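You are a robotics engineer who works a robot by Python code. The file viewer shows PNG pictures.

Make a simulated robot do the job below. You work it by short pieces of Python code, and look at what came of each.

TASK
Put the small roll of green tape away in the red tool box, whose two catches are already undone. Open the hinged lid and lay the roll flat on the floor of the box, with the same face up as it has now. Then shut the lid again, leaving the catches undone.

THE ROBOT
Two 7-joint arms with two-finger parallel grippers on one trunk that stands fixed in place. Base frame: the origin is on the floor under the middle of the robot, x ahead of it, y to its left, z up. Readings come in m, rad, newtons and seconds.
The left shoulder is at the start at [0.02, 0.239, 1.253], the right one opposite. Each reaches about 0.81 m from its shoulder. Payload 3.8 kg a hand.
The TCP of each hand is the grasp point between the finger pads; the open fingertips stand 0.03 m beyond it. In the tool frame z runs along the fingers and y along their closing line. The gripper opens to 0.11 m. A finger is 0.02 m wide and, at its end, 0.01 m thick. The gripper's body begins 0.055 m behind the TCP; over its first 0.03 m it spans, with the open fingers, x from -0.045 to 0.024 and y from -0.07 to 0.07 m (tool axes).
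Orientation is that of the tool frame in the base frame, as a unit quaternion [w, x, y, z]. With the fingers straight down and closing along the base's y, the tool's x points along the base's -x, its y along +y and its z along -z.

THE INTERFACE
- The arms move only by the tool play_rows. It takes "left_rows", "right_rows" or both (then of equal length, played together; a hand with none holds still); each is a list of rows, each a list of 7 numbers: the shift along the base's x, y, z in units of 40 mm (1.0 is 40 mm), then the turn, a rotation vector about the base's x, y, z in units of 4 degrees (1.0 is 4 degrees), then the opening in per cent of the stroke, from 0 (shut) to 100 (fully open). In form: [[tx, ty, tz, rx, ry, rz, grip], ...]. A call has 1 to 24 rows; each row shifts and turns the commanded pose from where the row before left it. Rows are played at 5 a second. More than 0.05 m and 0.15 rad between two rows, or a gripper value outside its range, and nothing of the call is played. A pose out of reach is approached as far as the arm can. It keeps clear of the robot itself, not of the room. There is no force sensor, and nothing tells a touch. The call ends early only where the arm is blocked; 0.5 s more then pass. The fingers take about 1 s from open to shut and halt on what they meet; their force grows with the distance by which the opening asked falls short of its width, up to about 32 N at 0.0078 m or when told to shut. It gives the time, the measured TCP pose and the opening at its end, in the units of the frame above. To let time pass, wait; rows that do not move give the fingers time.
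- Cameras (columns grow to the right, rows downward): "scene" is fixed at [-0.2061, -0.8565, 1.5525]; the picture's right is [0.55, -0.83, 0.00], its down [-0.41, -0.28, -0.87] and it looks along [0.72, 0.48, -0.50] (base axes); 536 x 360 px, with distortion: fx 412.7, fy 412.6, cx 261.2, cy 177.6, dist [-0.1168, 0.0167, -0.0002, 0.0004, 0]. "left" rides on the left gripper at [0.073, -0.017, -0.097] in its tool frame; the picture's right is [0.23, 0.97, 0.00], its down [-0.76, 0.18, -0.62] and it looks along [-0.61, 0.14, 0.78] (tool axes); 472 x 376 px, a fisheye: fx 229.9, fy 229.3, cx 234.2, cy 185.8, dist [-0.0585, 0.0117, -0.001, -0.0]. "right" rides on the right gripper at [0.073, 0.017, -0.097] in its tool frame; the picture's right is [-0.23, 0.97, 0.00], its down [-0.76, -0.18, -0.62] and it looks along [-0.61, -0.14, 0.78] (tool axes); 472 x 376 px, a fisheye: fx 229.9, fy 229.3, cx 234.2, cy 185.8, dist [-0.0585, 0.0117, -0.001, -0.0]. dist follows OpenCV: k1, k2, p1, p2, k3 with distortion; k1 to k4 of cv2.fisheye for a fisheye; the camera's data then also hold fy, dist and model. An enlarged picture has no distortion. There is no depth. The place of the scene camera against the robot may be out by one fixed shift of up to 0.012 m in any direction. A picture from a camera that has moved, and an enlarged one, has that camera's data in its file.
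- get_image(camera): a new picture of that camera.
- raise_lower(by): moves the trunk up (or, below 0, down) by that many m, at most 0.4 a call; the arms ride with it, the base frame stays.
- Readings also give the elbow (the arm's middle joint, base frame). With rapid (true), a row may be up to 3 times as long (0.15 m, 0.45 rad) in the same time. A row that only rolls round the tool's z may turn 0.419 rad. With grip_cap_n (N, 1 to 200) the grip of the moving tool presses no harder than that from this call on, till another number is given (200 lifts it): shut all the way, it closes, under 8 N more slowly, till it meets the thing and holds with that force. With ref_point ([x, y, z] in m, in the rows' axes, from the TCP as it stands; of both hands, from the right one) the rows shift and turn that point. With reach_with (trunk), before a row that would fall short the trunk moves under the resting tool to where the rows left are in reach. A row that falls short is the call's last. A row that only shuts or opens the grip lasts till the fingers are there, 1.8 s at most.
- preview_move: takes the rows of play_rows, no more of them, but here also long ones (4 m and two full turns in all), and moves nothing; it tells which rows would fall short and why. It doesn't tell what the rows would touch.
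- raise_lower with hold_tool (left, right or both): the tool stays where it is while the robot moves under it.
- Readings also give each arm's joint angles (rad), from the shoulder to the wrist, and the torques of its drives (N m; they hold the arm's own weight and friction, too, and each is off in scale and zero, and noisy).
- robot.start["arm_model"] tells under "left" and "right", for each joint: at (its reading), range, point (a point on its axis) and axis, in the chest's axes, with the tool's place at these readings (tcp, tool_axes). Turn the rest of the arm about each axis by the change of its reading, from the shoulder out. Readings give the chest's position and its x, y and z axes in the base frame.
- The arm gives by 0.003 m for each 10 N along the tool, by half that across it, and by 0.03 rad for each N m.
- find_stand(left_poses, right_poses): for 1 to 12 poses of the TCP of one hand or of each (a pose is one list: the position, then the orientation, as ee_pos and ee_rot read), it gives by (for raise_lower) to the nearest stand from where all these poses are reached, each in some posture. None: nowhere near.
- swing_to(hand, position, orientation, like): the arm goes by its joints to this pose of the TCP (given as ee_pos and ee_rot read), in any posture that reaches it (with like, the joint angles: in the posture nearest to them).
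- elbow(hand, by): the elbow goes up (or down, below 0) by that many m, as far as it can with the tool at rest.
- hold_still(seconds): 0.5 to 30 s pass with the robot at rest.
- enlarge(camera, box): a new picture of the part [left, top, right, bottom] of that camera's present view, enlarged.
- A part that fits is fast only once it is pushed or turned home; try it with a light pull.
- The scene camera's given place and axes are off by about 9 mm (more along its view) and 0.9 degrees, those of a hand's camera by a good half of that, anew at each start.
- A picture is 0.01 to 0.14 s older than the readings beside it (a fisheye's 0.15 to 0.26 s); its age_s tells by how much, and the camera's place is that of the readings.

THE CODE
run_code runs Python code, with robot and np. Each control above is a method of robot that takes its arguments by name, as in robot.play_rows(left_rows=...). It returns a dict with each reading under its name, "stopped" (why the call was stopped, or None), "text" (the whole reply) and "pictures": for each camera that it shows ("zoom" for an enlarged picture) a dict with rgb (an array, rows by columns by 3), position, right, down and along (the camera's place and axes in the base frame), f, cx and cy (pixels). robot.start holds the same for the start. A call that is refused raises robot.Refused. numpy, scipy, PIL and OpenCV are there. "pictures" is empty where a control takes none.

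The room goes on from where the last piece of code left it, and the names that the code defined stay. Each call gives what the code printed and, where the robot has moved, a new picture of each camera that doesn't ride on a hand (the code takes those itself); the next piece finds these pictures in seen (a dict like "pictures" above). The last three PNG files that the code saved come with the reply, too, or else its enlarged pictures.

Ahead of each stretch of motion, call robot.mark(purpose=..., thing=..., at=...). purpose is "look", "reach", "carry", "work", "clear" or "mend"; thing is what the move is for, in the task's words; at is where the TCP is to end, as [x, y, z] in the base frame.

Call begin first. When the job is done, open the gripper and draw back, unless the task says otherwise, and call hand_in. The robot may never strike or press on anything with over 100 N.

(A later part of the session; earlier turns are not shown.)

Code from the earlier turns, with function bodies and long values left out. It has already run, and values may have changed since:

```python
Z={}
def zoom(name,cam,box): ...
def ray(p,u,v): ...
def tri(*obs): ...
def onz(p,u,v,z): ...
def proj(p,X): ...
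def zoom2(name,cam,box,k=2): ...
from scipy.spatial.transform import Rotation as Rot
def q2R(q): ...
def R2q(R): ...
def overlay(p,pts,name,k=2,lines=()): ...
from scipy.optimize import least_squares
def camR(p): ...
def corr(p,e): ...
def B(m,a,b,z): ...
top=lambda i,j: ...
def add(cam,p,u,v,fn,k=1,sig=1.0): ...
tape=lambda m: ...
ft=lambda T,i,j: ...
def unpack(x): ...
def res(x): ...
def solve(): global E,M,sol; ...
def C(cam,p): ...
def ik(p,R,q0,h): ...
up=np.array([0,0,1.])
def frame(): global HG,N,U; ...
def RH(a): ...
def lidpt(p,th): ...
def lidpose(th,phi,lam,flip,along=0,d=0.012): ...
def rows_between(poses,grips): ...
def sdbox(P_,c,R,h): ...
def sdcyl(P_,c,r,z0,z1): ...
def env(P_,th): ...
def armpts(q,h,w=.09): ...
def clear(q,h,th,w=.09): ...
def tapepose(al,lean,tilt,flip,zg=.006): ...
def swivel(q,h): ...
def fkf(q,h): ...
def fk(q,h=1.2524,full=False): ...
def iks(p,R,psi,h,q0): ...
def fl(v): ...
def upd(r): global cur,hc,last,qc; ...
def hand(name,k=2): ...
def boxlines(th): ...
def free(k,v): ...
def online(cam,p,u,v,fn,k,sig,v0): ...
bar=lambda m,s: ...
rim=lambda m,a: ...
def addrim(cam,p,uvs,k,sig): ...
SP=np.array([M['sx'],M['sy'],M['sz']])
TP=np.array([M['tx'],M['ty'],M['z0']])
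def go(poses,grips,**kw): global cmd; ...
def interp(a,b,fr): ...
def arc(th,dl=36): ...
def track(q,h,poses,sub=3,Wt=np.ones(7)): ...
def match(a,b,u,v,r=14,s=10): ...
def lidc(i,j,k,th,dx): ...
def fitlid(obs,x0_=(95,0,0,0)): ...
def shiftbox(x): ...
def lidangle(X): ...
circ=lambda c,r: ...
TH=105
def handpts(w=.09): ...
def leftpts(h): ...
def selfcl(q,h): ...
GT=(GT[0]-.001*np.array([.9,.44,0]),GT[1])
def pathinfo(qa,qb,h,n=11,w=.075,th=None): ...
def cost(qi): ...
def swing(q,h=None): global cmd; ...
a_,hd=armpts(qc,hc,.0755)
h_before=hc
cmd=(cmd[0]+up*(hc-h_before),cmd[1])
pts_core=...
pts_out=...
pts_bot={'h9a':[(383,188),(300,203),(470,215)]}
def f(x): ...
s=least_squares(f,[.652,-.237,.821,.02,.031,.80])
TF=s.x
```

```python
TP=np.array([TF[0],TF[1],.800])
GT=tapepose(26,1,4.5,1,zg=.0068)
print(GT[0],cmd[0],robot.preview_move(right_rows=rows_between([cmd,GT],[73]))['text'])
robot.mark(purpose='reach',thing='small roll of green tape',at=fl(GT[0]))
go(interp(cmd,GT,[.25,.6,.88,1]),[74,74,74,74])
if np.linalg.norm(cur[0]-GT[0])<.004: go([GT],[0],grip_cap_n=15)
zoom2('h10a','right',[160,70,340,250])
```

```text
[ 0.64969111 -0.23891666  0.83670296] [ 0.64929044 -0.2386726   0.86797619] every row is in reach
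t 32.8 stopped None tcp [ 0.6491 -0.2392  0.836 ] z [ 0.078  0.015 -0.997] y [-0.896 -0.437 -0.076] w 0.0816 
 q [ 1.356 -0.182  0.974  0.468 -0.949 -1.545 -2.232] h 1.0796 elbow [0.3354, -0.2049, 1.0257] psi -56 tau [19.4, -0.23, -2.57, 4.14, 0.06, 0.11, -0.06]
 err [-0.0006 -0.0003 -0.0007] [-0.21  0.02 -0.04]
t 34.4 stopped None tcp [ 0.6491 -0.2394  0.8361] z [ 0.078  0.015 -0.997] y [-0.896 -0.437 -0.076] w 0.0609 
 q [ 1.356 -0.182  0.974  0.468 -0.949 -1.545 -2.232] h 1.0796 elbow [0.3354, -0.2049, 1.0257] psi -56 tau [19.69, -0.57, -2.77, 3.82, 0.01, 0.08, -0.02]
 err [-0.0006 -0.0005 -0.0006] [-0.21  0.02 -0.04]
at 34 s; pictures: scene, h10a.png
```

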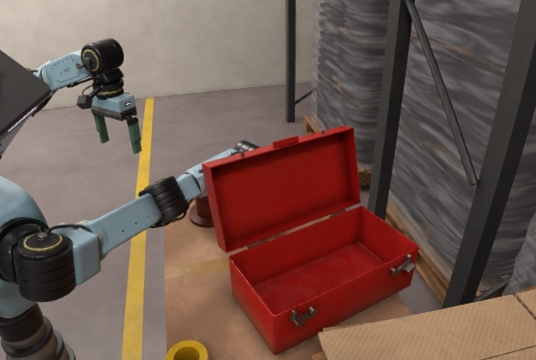

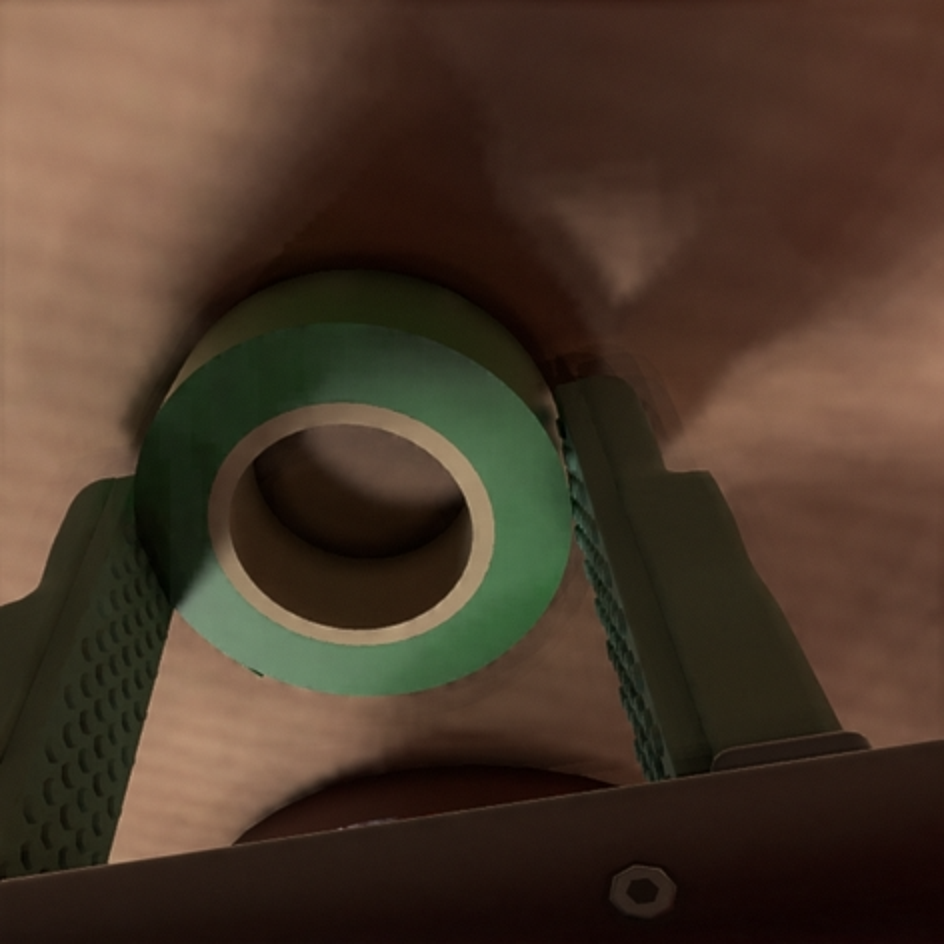

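```python
cl=[clear(qc,hc+dz,TH,.061) for dz in(.02,.06,.1,.14,.18)];print(cl)
robot.mark(purpose='carry',thing='small roll of green tape',at=fl(B(M,-.02,-.005,.84)))
if min(min(c.values()) for c in cl)>.015:
    h_before=hc;upd(robot.raise_lower(by=0.245));cmd=(cmd[0]+up*(hc-h_before),cmd[1])
    zoom2('h11a','right',[160,70,340,250]);hand('h11')
```

```text
[{'arm-lid': 0.038, 'arm-handle': 0.067, 'hand-handle': 0.064, 'hand-spool': 0.024}, {'arm-lid': 0.028, 'hand-handle': 0.052, 'hand-spool': 0.055}, {'arm-lid': 0.023, 'hand-lid': 0.075, 'hand-handle': 0.057, 'hand-spool': 0.061}, {'arm-lid': 0.039, 'hand-lid': 0.065, 'hand-handle': 0.073, 'hand-spool': 0.07}, {'arm-lid': 0.067, 'hand-lid': 0.059}]
t 38.1 stopped None tcp [ 0.6496 -0.239   1.0808] z [ 0.076  0.016 -0.997] y [-0.896 -0.437 -0.075] w 0.0608 
 q [ 1.361 -0.183  0.986  0.468 -0.962 -1.546 -2.232] h 1.3225 elbow [0.3363, -0.2003, 1.2699] psi -57 tau [20.18, -1.32, -2.93, 3.89, -0.03, 0.03, -0.04]
at 38 s; pictures: scene, h11a.png, h11.png
```

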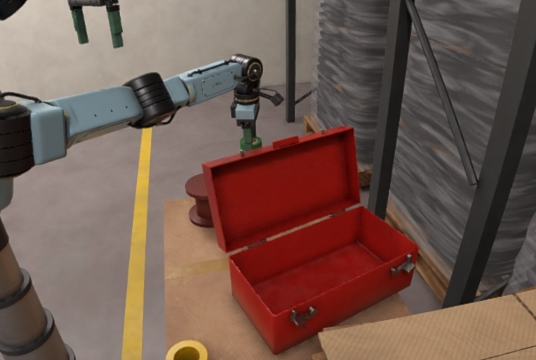

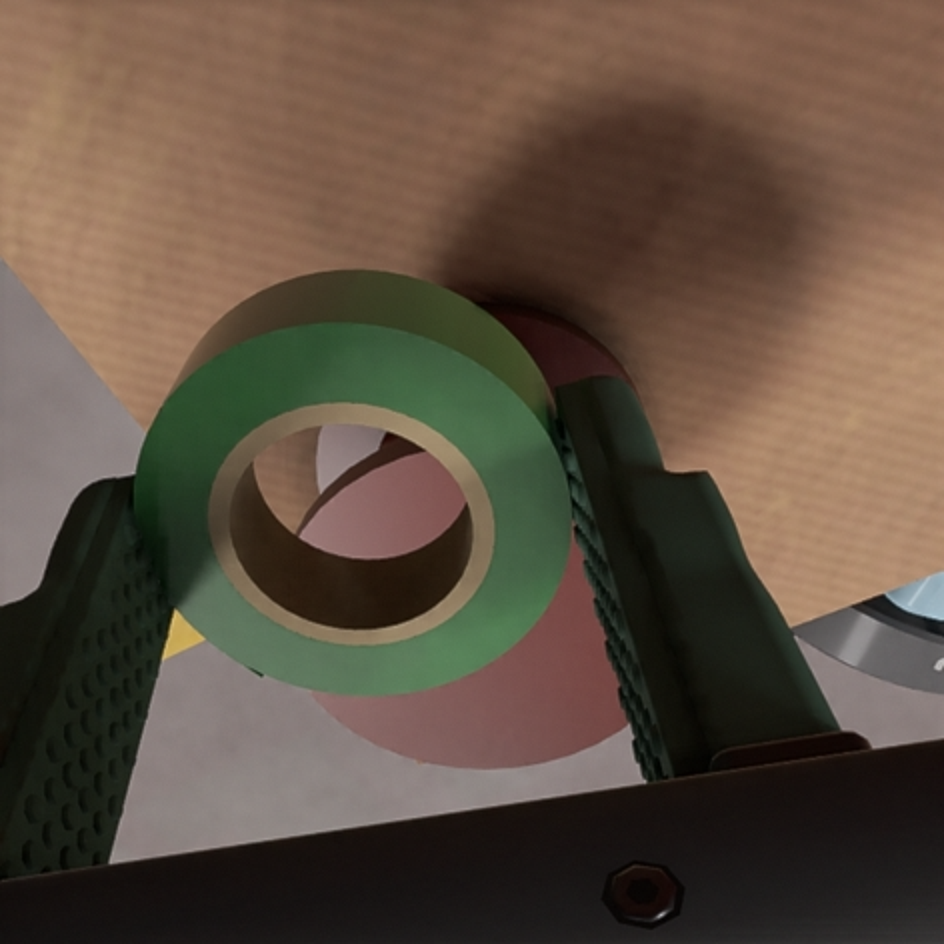

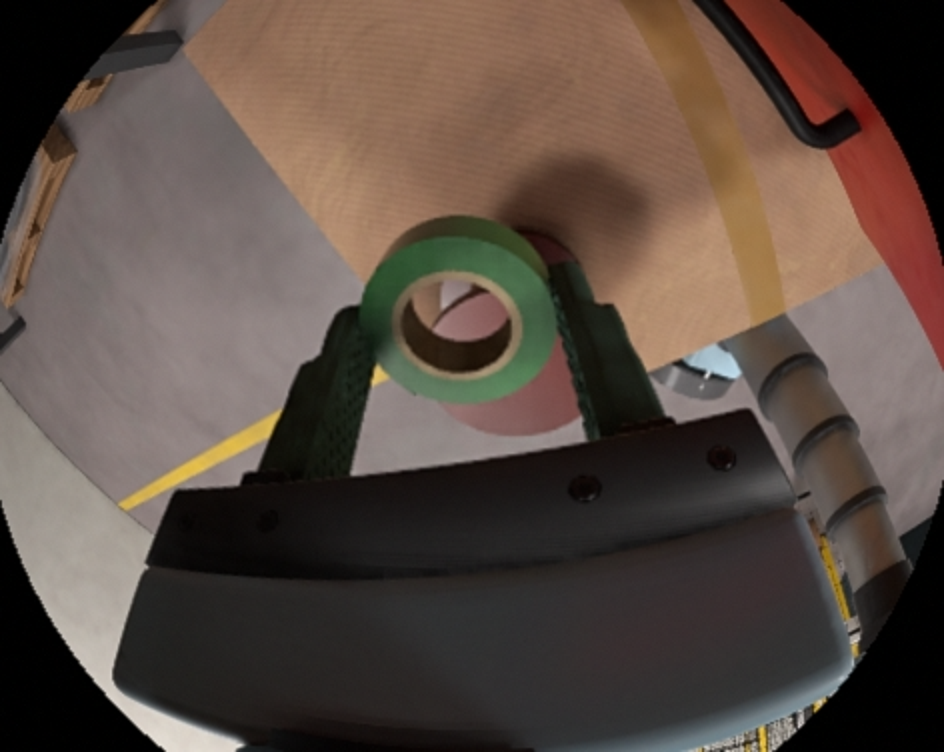

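```python
pc=C(1,Z['h11a'])
im=Z['h11a']['rgb'].astype(int)
core=[(208,520),(340,402),(495,527),(360,645),(250,432),(450,440),(455,612),(252,605)]
outer=[(134,497),(340,323),(573,515),(362,696),(200,367),(500,377),(520,631),(200,636)]
bot=[(355,269),(250,301),(470,304)]
def f(x):
    n=np.array([x[3],x[4],1]);n/=np.linalg.norm(n);r=[]
    for L,dz,rad in((core,0,.0201),(outer,0,.0306),(bot,-.020,.0306)):
        c=x[:3]+n*dz
        for u,v in L:
            o,d=ray(pc,(u-.5)/2,(v-.5)/2);X=o+d*((c-o)@n)/(d@n);r.append(np.linalg.norm(X-c)-rad)
    return np.array(r)*1000
s=least_squares(f,[.652,-.238,1.065,0,0]);print(s.x.round(4),s.fun.round(1))
nT=np.array([s.x[3],s.x[4],1]);nT/=np.linalg.norm(nT)
n_tool=cur[1].T@nT;c_tool=cur[1].T@(s.x[:3]-cur[0]);print('in tool',n_tool.round(3),c_tool.round(4))
# floor height: inner far-back floor corner seen by the scene camera
o,d=ray(C(0,Z['s18']),961/2,559/2);X=B(M,M['L']/2-.005,M['W']/2-.005,0);t=((X-o)[:2]@d[:2])/(d[:2]@d[:2]);print('floor',o+d*t,X)
```

```text
[ 0.6514 -0.2376  1.0622 -0.0222 -0.0308] [ 0.2 -0.1  0.2  0.   0.2 -0.1  0.2 -0.1  0.1 -0.2  0.4 -0.   0.2  0.1 -0.5 -0.   0.1 -0.4 -0.1]
in tool [ 0.037 -0.042 -0.998] [-0.0008 -0.0008  0.0187]
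floor [ 0.70106558 -0.55991865  0.8042296 ] [ 0.70104069 -0.55984113  0.        ]
at 38 s; pictures: none, as the robot has not moved
```

```python
_hp=handpts
def handpts(w=.09):
    H_=_hp(w)
    if HOLD: H_=np.vstack([H_,[[.022*np.cos(a),.022*np.sin(a),.03,.01] for a in np.linspace(0,6.28,9)[:-1]]])
    return H_
HOLD=True
_env=env
def env(P_,th):
    d=_env(P_,th);RB=np.stack([U,N,up],1)
    d['tab']=sdbox(P_,lidpt(B(M,0,-M['W']/2-.01,M['zt']-.033),th),RH(th)@RB,np.array([.13,.012,.012]));return d
Rv=np.stack([U,-N,-up],1)
nt=np.array([.025,-.03,-1]);nt/=np.linalg.norm(nt)
v=Rv@nt;ax=np.cross(v,up);RP=Rot.from_rotvec(ax).as_matrix()@Rv;print(RP@nt)
PL=B(M,-.025,-.008,.8435)
RUP=Rot.from_rotvec(up*np.radians(8)).as_matrix()@cmd[1]
UPP=(np.array([.622,-.25,1.24]),RUP)
q1=track(qc,hc,interp(cmd,UPP,[.2,.4,.6,.8,1]));print(q1[-1].round(2),swivel(q1[-1],hc),[clear(q,hc,TH,.061) for q in q1],[selfcl(q,hc) for q in q1])
for psi in(70,100):
  for zz in(1.14,1.18,1.22):
    qb,e=iks(PL*[1,1,0]+up*zz,RP,psi,hc,np.array([1.5,.9,-1.5,1.3,1.5,-1.5,-2.2]))
    dn=track(qb,hc,interp(fk(qb,hc),(PL,RP),np.linspace(.1,1,10)))
    print(psi,zz,qb.round(2),round(e,4),np.round(pathinfo(q1[-1],qb,hc,15,.061),3),'->',dn[-1].round(2),round(swivel(dn[-1],hc)),np.linalg.norm(fk(dn[-1],hc)[0]-PL).round(4),clear(dn[-1],hc,TH,.08),min(min(list(clear(q,hc,TH,.08).values())+[1]) for q in dn))
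```

```text
[0.00000915 0.0000038  1.        ]
[ 1.54 -0.27  0.93  0.76 -1.   -1.9  -2.52] -55.07342681156104 [{}, {}, {}, {}, {}] [np.float64(0.053), np.float64(0.041), np.float64(0.028), np.float64(0.016), np.float64(0.005)]
70 1.14 [ 1.08  1.17 -0.82  1.27  1.32 -1.76 -2.65] 0.0 [0.493 0.161 0.    0.084] -> [ 0.76  0.81 -0.92  0.64  1.26 -1.13 -2.95] 80 0.0 {'hand-lid': 0.052, 'hand-box': 0.021} 0.021
70 1.18 [ 1.25  1.18 -0.93  1.26  1.36 -1.82 -2.65] 0.0 [0.503 0.172 0.    0.101] -> [ 0.8   0.82 -1.05  0.64  1.36 -1.1  -2.94] 86 0.0 {'hand-lid': 0.052, 'hand-box': 0.021} 0.021
70 1.22 [ 1.43  1.18 -1.06  1.23  1.4  -1.87 -2.65] 0.0 [0.518 0.185 0.    0.113] -> [ 0.85  0.84 -1.2   0.64  1.47 -1.06 -2.93] 93 0.0 {'hand-lid': 0.052, 'hand-box': 0.021} 0.021
100 1.14 [ 1.9   1.22 -2.02  1.27  1.73 -1.44 -2.64] 0.0 [0.778 0.314 0.    0.102] -> [ 1.12  0.84 -1.98  0.64  2.07 -0.87 -2.97] 127 0.0 {'hand-lid': 0.052, 'hand-box': 0.021} 0.021
100 1.18 [ 2.06  1.2  -2.12  1.26  1.78 -1.5  -2.65] 0.0 [0.796 0.334 0.    0.122] -> [ 1.15  0.83 -2.06  0.64  2.14 -0.85 -2.98] 131 0.0 {'hand-lid': 0.052, 'hand-box': 0.021} 0.021
100 1.22 [ 2.19  1.16 -2.2   1.23  1.82 -1.56 -2.66] 0.0 [0.8   0.344 0.    0.145] -> [ 1.16  0.82 -2.11  0.64  2.18 -0.84 -2.98] 134 0.0 {'hand-lid': 0.052, 'hand-box': 0.021} 0.021
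at 38 s; pictures: none, as the robot has not moved
```

```python
def pathinfo2(qa,qb,h,n=21,w=.061):
    L,dev,sink,cl=pathinfo(qa,qb,h,n,w);return L,dev,sink,cl,min(selfcl(qa+(qb-qa)*s,h) for s in np.linspace(0,1,6))
out=[]
RP2=Rot.from_rotvec(up*np.radians(-17)).as_matrix()@RP
for psi in(50,70,90):
  for a_,b_ in((-.025,-.008),(-.06,0),(0.01,0.02)):
    for zz in(1.16,1.22,1.28):
        qb,e=iks(B(M,a_,b_,zz),RP2,psi,hc,np.array([1.5,.9,-1.2,1.3,1.4,-1.7,-2.4]))
        print(psi,a_,b_,zz,qb.round(2),round(e,4),np.round(pathinfo2(qc,qb,hc),3))
```

```text
50 -0.025 -0.008 1.16 [ 0.93  1.04 -0.42  1.28  1.07 -1.96 -2.42] 0.0 [ 0.474  0.107  0.    -0.031  0.067]
50 -0.025 -0.008 1.22 [ 1.26  1.13 -0.78  1.24  1.26 -1.96 -2.37] 0.0002 [ 0.534  0.141  0.    -0.021  0.067]
50 -0.025 -0.008 1.28 [ 1.69  1.14 -1.23  1.15  1.43 -1.96 -2.37] 0.0003 [0.618 0.182 0.    0.03  0.067]
50 -0.06 0 1.16 [ 0.79  1.12 -0.36  1.49  1.19 -1.96 -2.28] 0.0001 [ 0.52   0.135  0.    -0.032  0.067]
50 -0.06 0 1.22 [ 1.17  1.22 -0.74  1.45  1.36 -1.96 -2.24] 0.0002 [ 0.583  0.168  0.    -0.016  0.067]
50 -0.06 0 1.28 [ 1.7   1.24 -1.26  1.37  1.52 -1.96 -2.24] 0.0003 [0.689 0.218 0.    0.031 0.067]
50 0.01 0.02 1.16 [ 1.11  0.92 -0.54  1.07  0.98 -1.92 -2.48] 0.0 [ 0.421  0.091  0.    -0.032  0.067]
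50 0.01 0.02 1.22 [ 1.35  0.96 -0.79  1.02  1.12 -1.96 -2.45] 0.0001 [ 0.462  0.111  0.    -0.007  0.067]
50 0.01 0.02 1.28 [ 1.67  0.97 -1.15  0.92  1.3  -1.96 -2.46] 0.0002 [0.522 0.139 0.    0.039 0.067]
70 -0.025 -0.008 1.16 [ 1.15  1.18 -0.87  1.28  1.33 -1.79 -2.35] 0.0 [ 0.551  0.167  0.    -0.019  0.067]
70 -0.025 -0.008 1.22 [ 1.43  1.18 -1.06  1.24  1.39 -1.87 -2.35] 0.0 [0.589 0.18  0.    0.003 0.067]
70 -0.025 -0.008 1.28 [ 1.7   1.14 -1.26  1.15  1.44 -1.95 -2.37] 0.0 [0.624 0.186 0.    0.033 0.067]
70 -0.06 0 1.16 [ 0.97  1.24 -0.69  1.48  1.35 -1.81 -2.23] 0.0 [ 0.58   0.178  0.    -0.028  0.067]
70 -0.06 0 1.22 [ 1.3   1.26 -0.93  1.45  1.43 -1.9  -2.23] 0.0 [ 0.624  0.195  0.    -0.011  0.067]
70 -0.06 0 1.28 [ 1.7   1.24 -1.27  1.37  1.52 -1.96 -2.24] 0.0 [0.69  0.218 0.    0.031 0.067]
70 0.01 0.02 1.16 [ 1.32  1.04 -1.02  1.07  1.3  -1.76 -2.4 ] 0.0 [ 0.502  0.156  0.    -0.002  0.067]
70 0.01 0.02 1.22 [ 1.53  1.03 -1.15  1.02  1.35 -1.84 -2.41] 0.0 [0.527 0.159 0.    0.022 0.067]
70 0.01 0.02 1.28 [ 1.73  0.98 -1.28  0.91  1.39 -1.92 -2.45] 0.0 [0.545 0.155 0.    0.045 0.067]
90 -0.025 -0.008 1.16 [ 1.7   1.24 -1.67  1.28  1.61 -1.57 -2.33] 0.0 [0.744 0.298 0.    0.036 0.067]
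90 -0.025 -0.008 1.22 [ 1.96  1.21 -1.84  1.24  1.67 -1.66 -2.34] 0.0 [0.783 0.303 0.    0.056 0.067]
90 -0.025 -0.008 1.28 [ 2.14  1.14 -1.96  1.15  1.73 -1.75 -2.37] 0.0 [0.788 0.288 0.    0.068 0.067]
90 -0.06 0 1.16 [ 1.75  1.33 -1.71  1.48  1.61 -1.57 -2.21] 0.0 [0.834 0.343 0.    0.033 0.067]
90 -0.06 0 1.22 [ 2.08  1.29 -1.95  1.45  1.69 -1.66 -2.22] 0.0 [0.894 0.356 0.    0.057 0.067]
90 -0.06 0 1.28 [ 2.29  1.22 -2.08  1.37  1.76 -1.75 -2.25] 0.0 [0.903 0.339 0.    0.071 0.067]
90 0.01 0.02 1.16 [ 1.66  1.08 -1.63  1.07  1.6  -1.57 -2.38] 0.0 [0.634 0.248 0.    0.044 0.067]
90 0.01 0.02 1.22 [ 1.85  1.05 -1.74  1.02  1.65 -1.66 -2.4 ] 0.0 [0.652 0.244 0.    0.061 0.067]
90 0.01 0.02 1.28 [ 2.    0.98 -1.82  0.91  1.7  -1.76 -2.44] 0.0 [0.647 0.225 0.    0.074 0.067]
at 38 s; pictures: none, as the robot has not moved
```

```python
UPP=(np.array([.637,-.285,1.205]),cmd[1])
q1=track(qc,hc,interp(cmd,UPP,[.15,.4,.65,.88,1]));print(q1[-1].round(2),swivel(q1[-1],hc),[clear(q,hc,TH,.061) for q in q1],[float(selfcl(q,hc)) for q in q1])
for psi in(65,75):
  for zz in(1.15,1.19):
    qb,e=iks(B(M,-.01,-.005,zz),RP2,psi,hc,np.array([1.5,.9,-1.2,1.3,1.4,-1.7,-2.4]))
    dn=track(qb,hc,interp(fk(qb,hc),(PL,RP2),np.linspace(.1,1,10)))
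    print(psi,zz,qb.round(2),round(e,4),np.round(pathinfo2(q1[-1],qb,hc),3),'->',dn[-1].round(2),round(swivel(dn[-1],hc)),clear(dn[-1],hc,TH,.08),min(min(list(clear(q,hc,TH,.08).values())+[1]) for q in dn))
```

```text
[ 1.52 -0.16  0.96  0.62 -0.99 -1.8  -2.37] -56.071926439112204 [{}, {}, {}, {}, {}] [0.06, 0.051, 0.042, 0.036, 0.035]
65 1.15 [ 1.11  1.1  -0.76  1.19  1.23 -1.81 -2.4 ] 0.0 [0.445 0.143 0.    0.042 0.035] -> [ 0.73  0.8  -0.85  0.66  1.2  -1.14 -2.64] 77 {'hand-lid': 0.049, 'hand-box': 0.019} 0.019
65 1.19 [ 1.26  1.11 -0.86  1.17  1.27 -1.86 -2.4 ] 0.0 [0.454 0.149 0.    0.057 0.035] -> [ 0.77  0.82 -0.96  0.66  1.28 -1.11 -2.63] 82 {'hand-lid': 0.049, 'hand-box': 0.019} 0.019
75 1.15 [ 1.29  1.16 -1.07  1.19  1.38 -1.71 -2.38] 0.0 [0.503 0.186 0.    0.061 0.035] -> [ 0.83  0.84 -1.16  0.66  1.42 -1.06 -2.61] 91 {'hand-lid': 0.049, 'hand-box': 0.019} 0.019
75 1.19 [ 1.45  1.16 -1.18  1.17  1.42 -1.77 -2.38] 0.0 [0.519 0.196 0.    0.071 0.035] -> [ 0.88  0.85 -1.29  0.66  1.52 -1.03 -2.61] 97 {'hand-lid': 0.049, 'hand-box': 0.019} 0.019
at 38 s; pictures: none, as the robot has not moved
```

```python
robot.mark(purpose='carry',thing='small roll of green tape',at=fl(PL))
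go(interp(cmd,UPP,[.15,.4,.65,.88,1]),[0]*5)
qb,e=iks(B(M,-.01,-.005,1.19),RP2,67,hc,np.array([1.5,.9,-1.2,1.3,1.4,-1.7,-2.4]))
info=pathinfo2(qc,qb,hc);print(info)
if last['stopped'] is None and info[3]>.045 and info[1]<.19:
    swing(qb)
    hand('h12');overlay(C(1,Z['h12']),[B(M,i*(M['L']/2-.004),j*(M['W']/2-.004),.804) for i in(-1,1) for j in(-1,1)],'h12',lines=boxlines(TH))
```

```text
t 39.5 stopped None tcp [ 0.6367 -0.2858  1.2078] z [ 0.076  0.016 -0.997] y [-0.896 -0.437 -0.075] w 0.0608 
 q [ 1.522 -0.152  0.927  0.602 -0.956 -1.805 -2.36 ] h 1.3226 elbow [0.3437, -0.213, 1.3271] psi -54 tau [19.6, 0.24, -3.28, 4.14, 0.03, 0.13, -0.08]
 err [-0.0003 -0.0008  0.0028] [-0.15  0.12 -0.04]
(np.float64(0.45959128512607816), np.float64(0.15391609334363288), np.float64(0.0), np.float64(0.06195569000064697), np.float64(0.037))
Traceback (most recent call last):
  File "code44", line 7, in <module>
    swing(qb)
    ~~~~~^^^^
  File "code34", line 4, in swing
    p,R=fk(q,hc);r=robot.swing_to(hand='right',position=fl(p),orientation=fl(R2q(R)),like=fl(q));cmd=(p,R);upd(r);print(' dq',(qc-q).round(2),'err',(cur[0]-p).round(4));return r
                   ~~~~~~~~~~~~~~^^^^^^^^^^^^^^^^^^^^^^^^^^^^^^^^^^^^^^^^^^^^^^^^^^^^^^^^^^^^^^^
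Refused: it found no way there; nothing moved
at 39 s; pictures: scene
```

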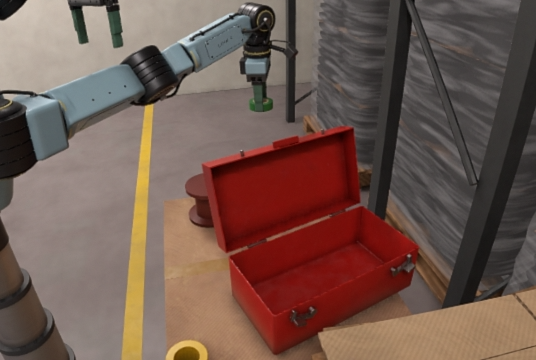

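```python
def pinfo3(qa,qb,h):
    S=np.linspace(0,1,21);F=[fk(qa+(qb-qa)*s,h) for s in S];Pp=np.array([f[0] for f in F])
    return np.linalg.norm(Pp-(Pp[0]+S[:,None]*(Pp[-1]-Pp[0])),axis=1).max().round(3),np.degrees(max(np.arccos(-f[1][2,2]) for f in F)).round(0)
print(qb.round(2),pinfo3(qc,qb,hc))
for tgt in(B(M,-.01,-.005,1.19),B(M,.03,.01,1.19),B(M,.06,.01,1.20)):
  for psi in(30,45,60):
    q_,e=iks(tgt,RP2,psi,hc,np.array([1.5,.9,-1.2,1.3,1.4,-1.7,-2.4]))
    dn=track(q_,hc,interp(fk(q_,hc),(PL,RP2),np.linspace(.1,1,10)))
    print(tgt.round(2),psi,q_.round(2),round(e,4),np.round(pathinfo2(qc,q_,hc),3),pinfo3(qc,q_,hc),round(swivel(dn[-1],hc)),min(clear(q,hc,TH,.08).get('arm-lid',.08) for q in dn))
qq=track(qc,hc,interp(cmd,(B(M,.03,0,1.2),RP2),np.linspace(.1,1,10)));print([round(swivel(q,hc)) for q in qq],qq[-1].round(2))
```

```text
[ 1.29  1.12 -0.92  1.17  1.3  -1.85 -2.4 ] (np.float64(0.159), np.float64(28.0))
[ 0.47 -0.56  1.19] 30 [ 1.13  1.04 -0.6   1.17  1.11 -1.96 -2.44] 0.0004 [0.405 0.109 0.    0.041 0.037] (np.float64(0.12), np.float64(22.0)) 68 0.08
[ 0.47 -0.56  1.19] 45 [ 1.13  1.04 -0.6   1.17  1.11 -1.96 -2.44] 0.0001 [0.406 0.11  0.    0.041 0.037] (np.float64(0.121), np.float64(22.0)) 68 0.08
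[ 0.47 -0.56  1.19] 60 [ 1.19  1.08 -0.73  1.17  1.19 -1.91 -2.42] 0.0 [0.425 0.126 0.    0.049 0.037] (np.float64(0.135), np.float64(24.0)) 75 0.08
[ 0.51 -0.56  1.19] 30 [ 1.25  0.84 -0.51  0.87  0.83 -1.96 -2.62] 0.0003 [0.345 0.071 0.    0.042 0.037] (np.float64(0.076), np.float64(15.0)) 56 0.08
[ 0.51 -0.56  1.19] 45 [ 1.27  0.86 -0.57  0.87  0.89 -1.94 -2.6 ] 0.0 [0.351 0.077 0.    0.047 0.037] (np.float64(0.082), np.float64(16.0)) 60 0.08
[ 0.51 -0.56  1.19] 60 [ 1.38  0.94 -0.89  0.87  1.14 -1.84 -2.54] 0.0 [0.391 0.114 0.    0.067 0.037] (np.float64(0.116), np.float64(21.0)) 80 0.08
[ 0.54 -0.58  1.2 ] 30 [ 1.47  0.69 -0.46  0.44  0.57 -1.84 -2.82] 0.0 [0.332 0.055 0.    0.048 0.037] (np.float64(0.056), np.float64(11.0)) 47 0.08
[ 0.54 -0.58  1.2 ] 45 [ 1.52  0.73 -0.74  0.44  0.84 -1.81 -2.77] 0.0 [0.347 0.072 0.    0.061 0.037] (np.float64(0.073), np.float64(14.0)) 65 0.08
[ 0.54 -0.58  1.2 ] 60 [ 1.57  0.77 -1.04  0.44  1.1  -1.76 -2.74] 0.0 [0.368 0.091 0.    0.07  0.037] (np.float64(0.094), np.float64(17.0)) 83 0.08
[-54, -53, -53, -52, -51, -49, -43, -36, -27, -17] [ 1.26  0.47  0.45  0.85 -0.3  -1.99 -2.98]
at 39 s; pictures: none, as the robot has not moved
```

```python
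done=False
for tgt,psi in((B(M,.03,.01,1.19),50),(B(M,.055,.01,1.20),45),(B(M,.055,.01,1.21),28)):
    q_,e=iks(tgt,RP2,psi,hc,np.array([1.5,.9,-1.2,1.3,1.4,-1.7,-2.4]))
    try: swing(q_);done=True;break
    except robot.Refused as ex: print(psi,ex)
if done:
    hand('h12');overlay(C(1,Z['h12']),[B(M,i*(M['L']/2-.004),j*(M['W']/2-.004),.804) for i in(-1,1) for j in(-1,1)],'h12',lines=boxlines(TH))
```

```text
50 it found no way there; nothing moved
45 it found no way there; nothing moved
28 it found no way there; nothing moved
at 39 s; pictures: scene
```

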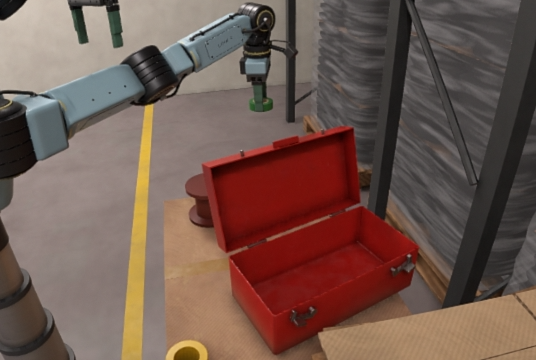

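```python
a0=cmd;tg=(B(M,.05,.005,1.195),Rot.from_rotvec(up*np.radians(-8)).as_matrix()@RP2)
PS=interp(a0,tg,[.04,.13,.25,.38,.51,.64,.77,.88,.96,1])
PS=[(p+np.array([.012,-.004,.006])*4*s*(1-s),R) for (p,R),s in zip(PS,[.04,.13,.25,.38,.51,.64,.77,.88,.96,1])]
qq=track(qc,hc,PS)
for (p,R),q in zip(PS,qq): print(p.round(3),q.round(2),round(swivel(q,hc)),np.linalg.norm(fk(q,hc)[0]-p).round(4),clear(q,hc,TH,.061))
print(robot.preview_move(right_rows=rows_between([cmd]+PS,[0]*10))['text'])
```

```text
[ 0.635 -0.297  1.206] [ 1.51 -0.14  0.93  0.64 -0.96 -1.81 -2.4 ] -54 0.0 {'hand-tab': 0.077}
[ 0.628 -0.325  1.206] [ 1.5  -0.11  0.92  0.66 -0.96 -1.83 -2.48] -54 0.0 {'hand-lid': 0.062, 'hand-tab': 0.054}
[ 0.619 -0.361  1.207] [ 1.5  -0.05  0.92  0.69 -0.95 -1.84 -2.57] -53 0.0 {'hand-lid': 0.048, 'hand-tab': 0.029}
[ 0.607 -0.399  1.207] [ 1.49  0.01  0.92  0.7  -0.95 -1.86 -2.67] -53 0.0 {'hand-lid': 0.038, 'hand-tab': 0.016}
[ 0.594 -0.437  1.206] [ 1.48  0.07  0.92  0.71 -0.95 -1.87 -2.76] -53 0.0 {'hand-lid': 0.036, 'hand-tab': 0.015}
[ 0.579 -0.475  1.204] [ 1.48  0.14  0.92  0.7  -0.94 -1.87 -2.85] -52 0.0 {'hand-lid': 0.04, 'hand-tab': 0.03}
[ 0.563 -0.511  1.202] [ 1.48  0.21  0.92  0.69 -0.94 -1.87 -2.94] -52 0.0 {'hand-lid': 0.065, 'hand-tab': 0.061}
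[ 0.547 -0.542  1.199] [ 1.47  0.28  0.91  0.67 -0.92 -1.86 -2.98] -51 0.0 {}
[ 0.536 -0.564  1.196] [ 1.46  0.34  0.87  0.65 -0.86 -1.87 -2.98] -48 0.0 {}
[ 0.529 -0.575  1.195] [ 1.44  0.37  0.82  0.64 -0.8  -1.88 -2.98] -44 0.0 {}
every row is in reach
at 39 s; pictures: scene
```

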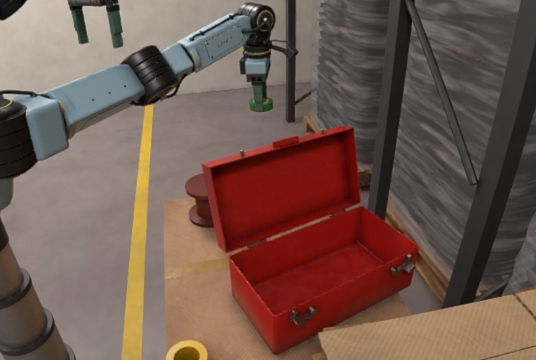

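```python
def yawed(R,d): return Rot.from_rotvec(up*np.radians(d)).as_matrix()@R
tg=(B(M,.05,.0,1.195),yawed(RP2,-24))
S=[.04,.13,.25,.38,.51,.64,.77,.88,.96,1]
PS=[(p+np.array([.012,-.004,0])*4*s*(1-s)+up*.03*np.sin(np.pi*s**.8),R) for (p,R),s in zip(interp(cmd,tg,S),S)]
qq=track(qc,hc,PS)
cl=[min(list(clear(q,hc,TH,.061).values())+[.08]) for q in qq];print(cl,qq[-1].round(2),[float(selfcl(q,hc)) for q in qq])
t=robot.preview_move(right_rows=rows_between([cmd]+PS,[0]*10))['text'];print(t)
if min(cl)>.03 and 'every row' in t:
    robot.mark(purpose='carry',thing='small roll of green tape',at=fl(PL))
    go(PS,[0]*10)
    hand('h12');overlay(C(1,Z['h12']),[B(M,i*(M['L']/2-.004),j*(M['W']/2-.004),.804) for i in(-1,1) for j in(-1,1)],'h12',lines=boxlines(TH))
```

```text
[0.08, 0.063, 0.047, 0.04, 0.038, 0.045, 0.073, 0.08, 0.08, 0.08] [ 1.48  0.35  0.95  0.64 -0.96 -1.83 -2.81] [0.041, 0.051, 0.066, 0.085, 0.105, 0.126, 0.148, 0.168, 0.183, 0.191]
every row is in reach
t 42.0 stopped None tcp [ 0.527  -0.5805  1.1963] z [ 0.039 -0.014 -0.999] y [-0.929 -0.368 -0.031] w 0.0608 
 q [ 1.489  0.346  0.974  0.641 -0.984 -1.826 -2.819] h 1.3238 elbow [0.3136, -0.3719, 1.3163] psi -54 tau [16.72, 0.13, -3.63, 3.96, -0.04, 0.11, -0.1]
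 err [-0.0001 -0.0006  0.0013] [-0.12 -0.09  0.23]
at 42 s; pictures: scene, h12.png
```

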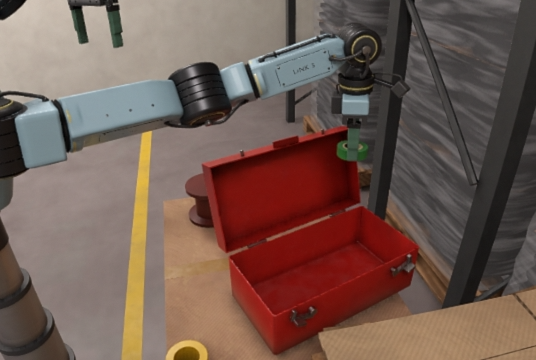

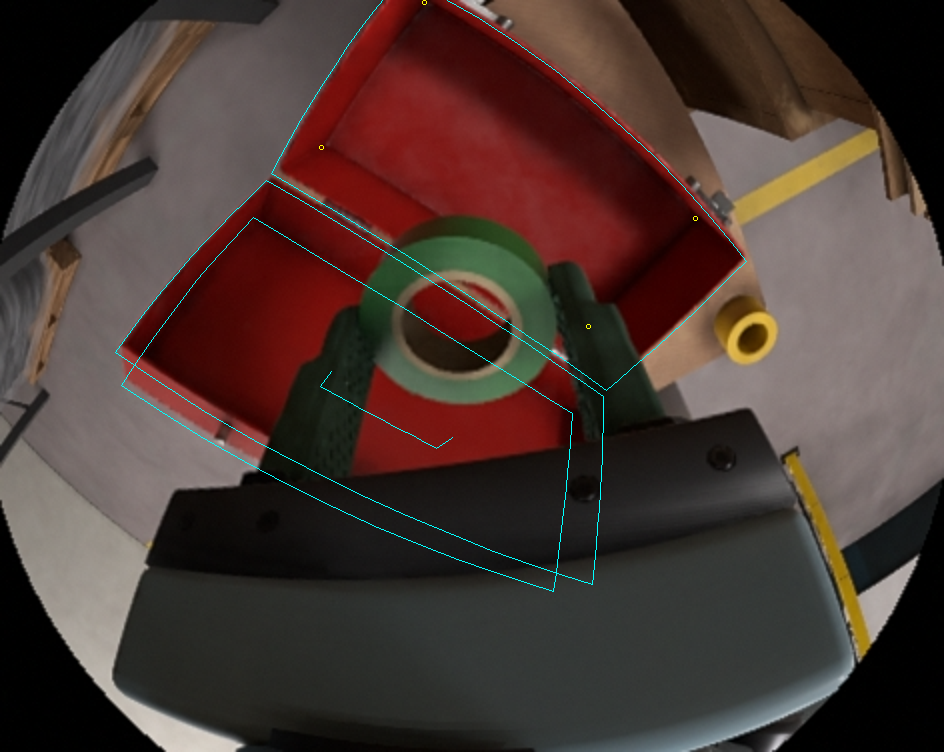

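```python
RP3=yawed(RP2,-10);done=False
for tgt,psi in((B(M,.005,-.008,1.05),60),(B(M,.03,-.008,1.08),50),(B(M,.04,-.008,1.12),30)):
    q_,e=iks(tgt,RP3,psi,hc,np.array([1.5,.9,-1.2,1.3,1.4,-1.7,-2.4]))
    info=pathinfo2(qc,q_,hc);print(q_.round(2),e,np.round(info,3),pinfo3(qc,q_,hc))
    if info[3]<.035: continue
    try: swing(q_);done=True;break
    except robot.Refused as ex: print(psi,ex)
if done:
    hand('h13');overlay(C(1,Z['h13']),[B(M,i*(M['L']/2-.004),j*(M['W']/2-.004),.804) for i in(-1,1) for j in(-1,1)],'h13',lines=boxlines(TH))
```

```text
[ 0.87  0.97 -0.56  1.04  1.05 -1.66 -2.34] 2.4267687365141653e-15 [0.267 0.072 0.    0.094 0.189] (np.float64(0.114), np.float64(21.0))
60 it found no way there; nothing moved
[ 1.01  0.87 -0.5   0.86  0.9  -1.73 -2.46] 1.4815649140469983e-13 [0.199 0.052 0.    0.102 0.189] (np.float64(0.083), np.float64(16.0))
50 it found no way there; nothing moved
[ 1.09  0.75 -0.22  0.78  0.57 -1.86 -2.59] 1.3181869622365433e-13 [0.122 0.034 0.    0.114 0.189] (np.float64(0.049), np.float64(11.0))
30 it found no way there; nothing moved
at 42 s; pictures: scene
```

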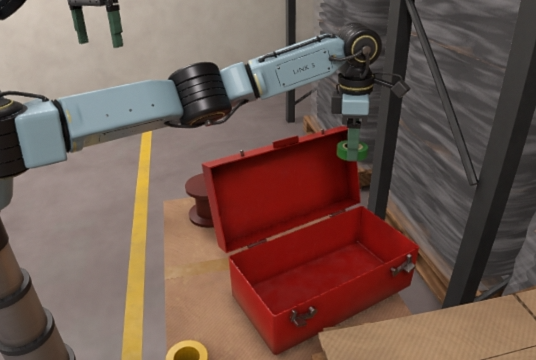

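```python
def downpath(a_end,b_end,R,zend=.8435,bul=.035):
    S=[.03,.1,.2,.31,.42,.53,.64,.74,.83,.9,.95,.98,1];e=(B(M,a_end,b_end,zend),R);out=[]
    for (p,Rr),s in zip(interp(cmd,e,S),S):
        z=p[2];k=s**2.2 if s<1 else 1
        xy=cmd[0]+(e[0]-cmd[0])*min(1,(s/.95)**2.4)+(-N)*(-b_end)*min(1,s*3)*(1-min(1,(s/.95)**2.4))
        out.append((np.array([xy[0],xy[1],z]),Rr))
    return out
for a_e,b_e in((-.015,-.01),(-.01,-.012),(-.025,-.01)):
    PS=downpath(a_e,b_e,cmd[1]);qq=track(qc,hc,PS);print(a_e,b_e)
    for (p,R),q in list(zip(PS,qq))[2:]: print('  ',p.round(3),q.round(2),round(swivel(q,hc)),np.linalg.norm(fk(q,hc)[0]-p).round(4),clear(q,hc,TH,.075))
    print(robot.preview_move(right_rows=rows_between([cmd]+PS,[0]*len(PS)))['text'])
```

```text
-0.015 -0.01
   [ 0.523 -0.585  1.125] [ 1.35  0.33  1.04  0.69 -0.94 -1.74 -2.84] -53 0.0 {}
   [ 0.519 -0.586  1.086] [ 1.28  0.32  1.07  0.7  -0.91 -1.68 -2.84] -53 0.0 {}
   [ 0.514 -0.585  1.047] [ 1.21  0.31  1.1   0.71 -0.89 -1.62 -2.85] -52 0.0 {'arm-lid': 0.072}
   [ 0.508 -0.581  1.009] [ 1.14  0.3   1.13  0.7  -0.86 -1.56 -2.85] -52 0.0 {'arm-lid': 0.061, 'hand-box': 0.073}
   [ 0.5   -0.577  0.97 ] [ 1.08  0.29  1.16  0.7  -0.84 -1.5  -2.85] -52 0.0 {'arm-lid': 0.053, 'hand-lid': 0.079, 'hand-box': 0.052}
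   [ 0.491 -0.572  0.935] [ 1.02  0.28  1.19  0.69 -0.81 -1.44 -2.85] -51 0.0 {'arm-lid': 0.051, 'hand-lid': 0.07, 'hand-box': 0.044}
   [ 0.481 -0.567  0.903] [ 0.97  0.27  1.21  0.68 -0.79 -1.38 -2.85] -51 0.0 {'arm-lid': 0.052, 'hand-lid': 0.062, 'hand-box': 0.041}
   [ 0.472 -0.562  0.879] [ 0.92  0.26  1.23  0.67 -0.77 -1.34 -2.85] -51 0.0 {'arm-lid': 0.055, 'hand-lid': 0.056, 'hand-box': 0.026}
   [ 0.465 -0.559  0.861] [ 0.89  0.25  1.24  0.66 -0.76 -1.3  -2.85] -50 0.0 {'arm-lid': 0.056, 'hand-lid': 0.056, 'hand-box': 0.024}
   [ 0.465 -0.559  0.851] [ 0.89  0.28  1.24  0.59 -0.76 -1.26 -2.82] -50 0.0 {'arm-lid': 0.062, 'hand-lid': 0.055, 'hand-box': 0.021}
   [ 0.465 -0.559  0.844] [ 0.89  0.3   1.24  0.53 -0.76 -1.23 -2.8 ] -50 0.0 {'arm-lid': 0.066, 'hand-lid': 0.055, 'hand-box': 0.015}
every row is in reach
-0.01 -0.012
   [ 0.522 -0.586  1.125] [ 1.35  0.33  1.04  0.69 -0.94 -1.73 -2.84] -53 0.0 {}
   [ 0.518 -0.588  1.086] [ 1.28  0.33  1.07  0.69 -0.91 -1.68 -2.84] -53 0.0 {}
   [ 0.514 -0.587  1.047] [ 1.21  0.32  1.1   0.69 -0.89 -1.62 -2.84] -52 0.0 {'arm-lid': 0.074}
   [ 0.508 -0.584  1.009] [ 1.15  0.31  1.13  0.69 -0.86 -1.55 -2.84] -52 0.0 {'arm-lid': 0.063, 'hand-box': 0.072}
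   [ 0.501 -0.58   0.97 ] [ 1.08  0.3   1.16  0.67 -0.84 -1.49 -2.84] -52 0.0 {'arm-lid': 0.057, 'hand-box': 0.05}
   [ 0.492 -0.575  0.935] [ 1.03  0.3   1.19  0.65 -0.81 -1.42 -2.83] -51 0.0 {'arm-lid': 0.055, 'hand-lid': 0.072, 'hand-box': 0.042}
   [ 0.483 -0.57   0.903] [ 0.98  0.29  1.21  0.63 -0.79 -1.37 -2.83] -51 0.0 {'arm-lid': 0.056, 'hand-lid': 0.064, 'hand-box': 0.04}
   [ 0.475 -0.566  0.879] [ 0.94  0.29  1.22  0.61 -0.78 -1.32 -2.83] -50 0.0 {'arm-lid': 0.06, 'hand-lid': 0.058, 'hand-box': 0.024}
   [ 0.468 -0.563  0.861] [ 0.91  0.29  1.24  0.59 -0.77 -1.28 -2.82] -50 0.0 {'arm-lid': 0.063, 'hand-lid': 0.058, 'hand-box': 0.022}
   [ 0.468 -0.563  0.851] [ 0.91  0.32  1.24  0.5  -0.77 -1.24 -2.79] -50 0.0 {'arm-lid': 0.07, 'hand-lid': 0.057, 'hand-box': 0.02}
   [ 0.468 -0.563  0.844] [ 0.91  0.35  1.23  0.43 -0.78 -1.2  -2.76] -50 0.0 {'arm-lid': 0.076, 'hand-lid': 0.057, 'hand-box': 0.014}
every row is in reach
-0.025 -0.01
   [ 0.523 -0.584  1.125] [ 1.35  0.33  1.04  0.7  -0.94 -1.74 -2.84] -53 0.0 {}
   [ 0.518 -0.586  1.086] [ 1.28  0.32  1.07  0.71 -0.91 -1.68 -2.85] -53 0.0 {}
   [ 0.513 -0.584  1.047] [ 1.21  0.3   1.1   0.72 -0.89 -1.63 -2.85] -52 0.0 {'arm-lid': 0.07}
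   [ 0.506 -0.58   1.009] [ 1.14  0.29  1.13  0.73 -0.86 -1.57 -2.86] -52 0.0 {'arm-lid': 0.057, 'hand-box': 0.073}
   [ 0.497 -0.575  0.97 ] [ 1.07  0.27  1.16  0.74 -0.83 -1.51 -2.86] -52 0.0 {'arm-lid': 0.049, 'hand-lid': 0.079, 'hand-box': 0.052}
   [ 0.486 -0.57   0.935] [ 1.    0.25  1.19  0.75 -0.81 -1.46 -2.87] -51 0.0 {'arm-lid': 0.046, 'arm-tab': 0.077, 'hand-lid': 0.07, 'hand-box': 0.044}
   [ 0.474 -0.564  0.903] [ 0.95  0.23  1.22  0.76 -0.78 -1.41 -2.88] -51 0.0 {'arm-lid': 0.048, 'arm-tab': 0.079, 'hand-lid': 0.062, 'hand-box': 0.041}
   [ 0.464 -0.558  0.879] [ 0.9   0.21  1.24  0.77 -0.77 -1.37 -2.89] -51 0.0 {'arm-lid': 0.049, 'hand-lid': 0.056, 'hand-box': 0.026}
   [ 0.456 -0.554  0.861] [ 0.87  0.2   1.25  0.77 -0.75 -1.34 -2.89] -50 0.0 {'arm-lid': 0.047, 'hand-lid': 0.056, 'hand-box': 0.024}
   [ 0.456 -0.554  0.851] [ 0.86  0.22  1.26  0.71 -0.75 -1.3  -2.87] -50 0.0 {'arm-lid': 0.051, 'hand-lid': 0.055, 'hand-box': 0.021}
   [ 0.456 -0.554  0.844] [ 0.86  0.24  1.26  0.67 -0.75 -1.28 -2.85] -50 0.0 {'arm-lid': 0.054, 'hand-lid': 0.055, 'hand-box': 0.015}
every row is in reach
at 42 s; pictures: scene
```

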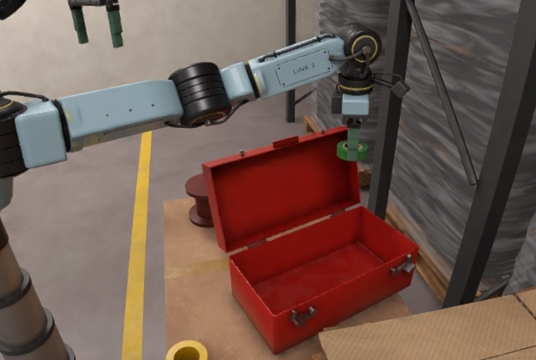

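```python
zoom2('h12a','right',[130,0,240,110]);zoom2('s19','scene',[335,215,395,265])
print(proj(C(1,Z['h12a']),B(M,M['L']/2-.005,M['W']/2-.005,.804))*2,proj(C(0,Z['s19']),B(M,M['L']/2-.005,M['W']/2-.005,.804))*2)
```

```text
[[444.30597636 717.13413732]] [[429.82367817 377.74830691]]
at 42 s; pictures: h12a.png, s19.png
```

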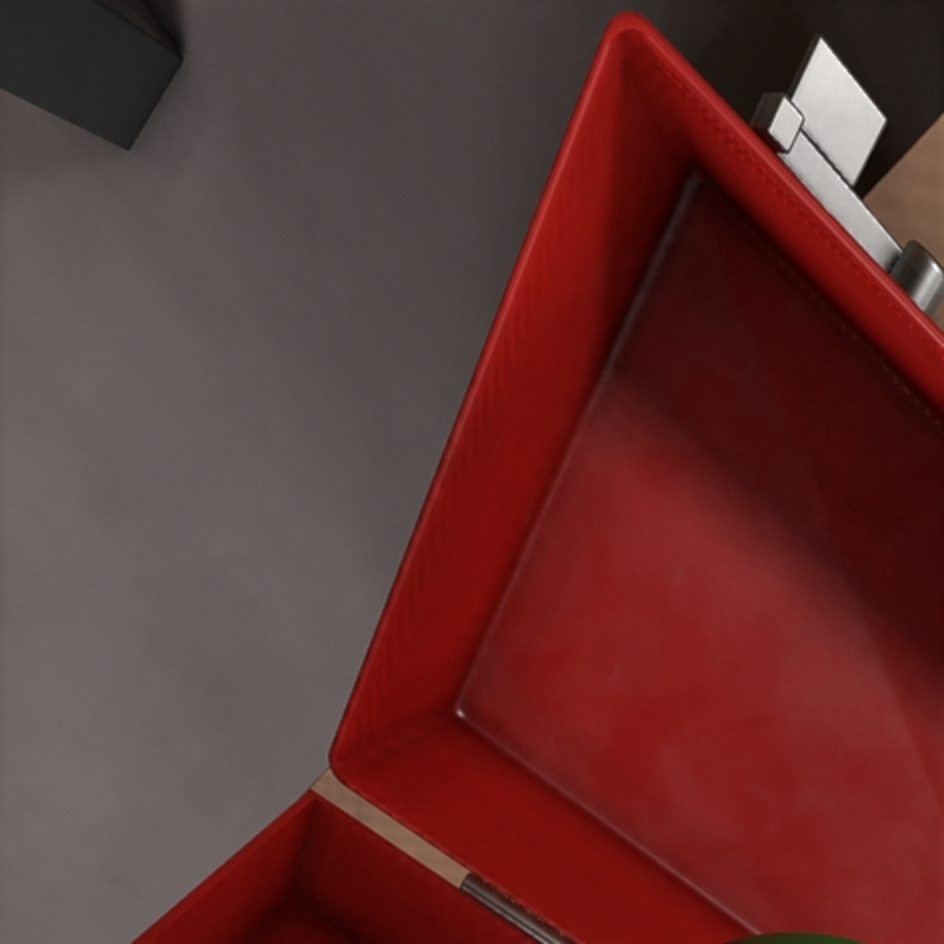

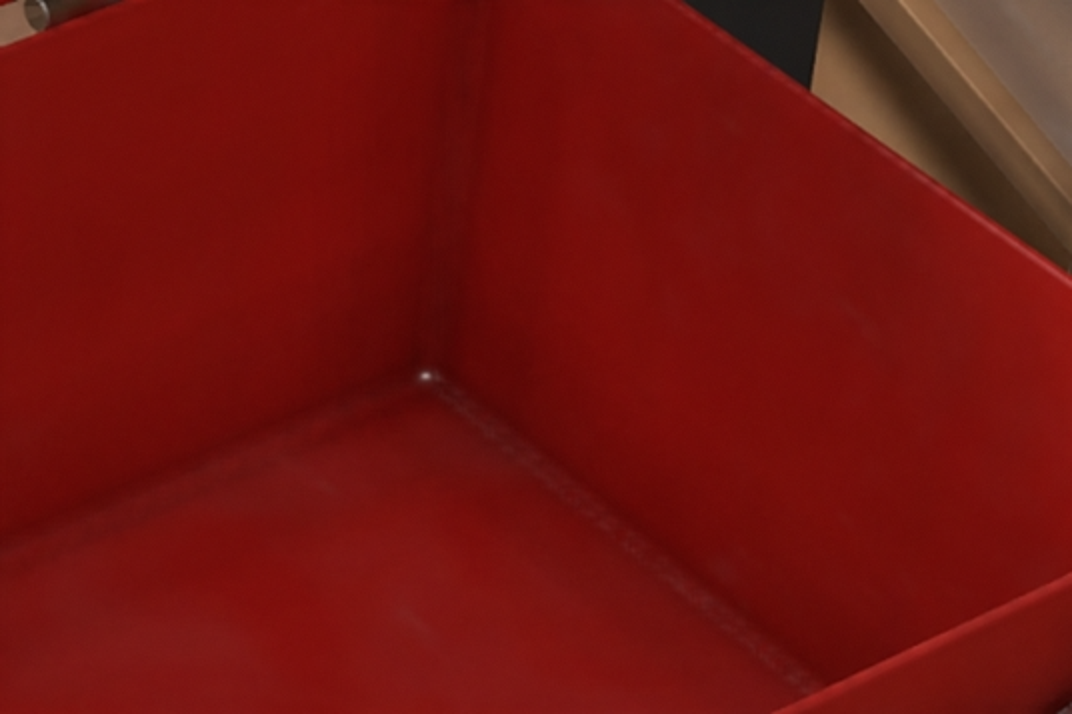

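```python
fc=tri((C(1,Z['h12a']),229.5,356.5),(C(0,Z['s19']),213,188));print(fc)
zf=float(np.clip(fc[0][2]-.001,.802,.808))
PS=downpath(-.02,0.0,cmd[1],zend=zf+.0385);qq=track(qc,hc,PS)
cl=[min(list(clear(q,hc,TH,.075).values())+[.08]) for q in qq];print(zf,cl,clear(qq[-1],hc,TH,.075))
if min(cl)>.018:
    robot.mark(purpose='carry',thing='small roll of green tape',at=fl(PS[-1][0]))
    go(PS,[0]*len(PS));DOWN=PS
    zoom2('h14a','right',[160,70,340,250]);zoom2('s20','scene',[260,190,400,320])
```

```text
(array([ 0.6919, -0.563 ,  0.8117]), [0.0009, 0.0009])
0.808 [0.08, 0.08, 0.08, 0.08, 0.067, 0.055, 0.047, 0.044, 0.045, 0.036, 0.034, 0.029, 0.024] {'arm-lid': 0.05, 'hand-lid': 0.045, 'hand-box': 0.024}
t 45.0 stopped None tcp [ 0.465  -0.5476  0.8485] z [ 0.039 -0.014 -0.999] y [-0.929 -0.368 -0.031] w 0.0608 
 q [ 0.867  0.237  1.227  0.656 -0.738 -1.278 -2.831] h 1.3256 elbow [0.2585, -0.3438, 1.134] psi -49 tau [14.13, 7.33, -2.99, 4.61, 0.14, 0.1, -0.04]
 err [-0.     -0.0002  0.002 ] [-0.12 -0.09  0.23]
at 45 s; pictures: scene, h14a.png, s20.png
```

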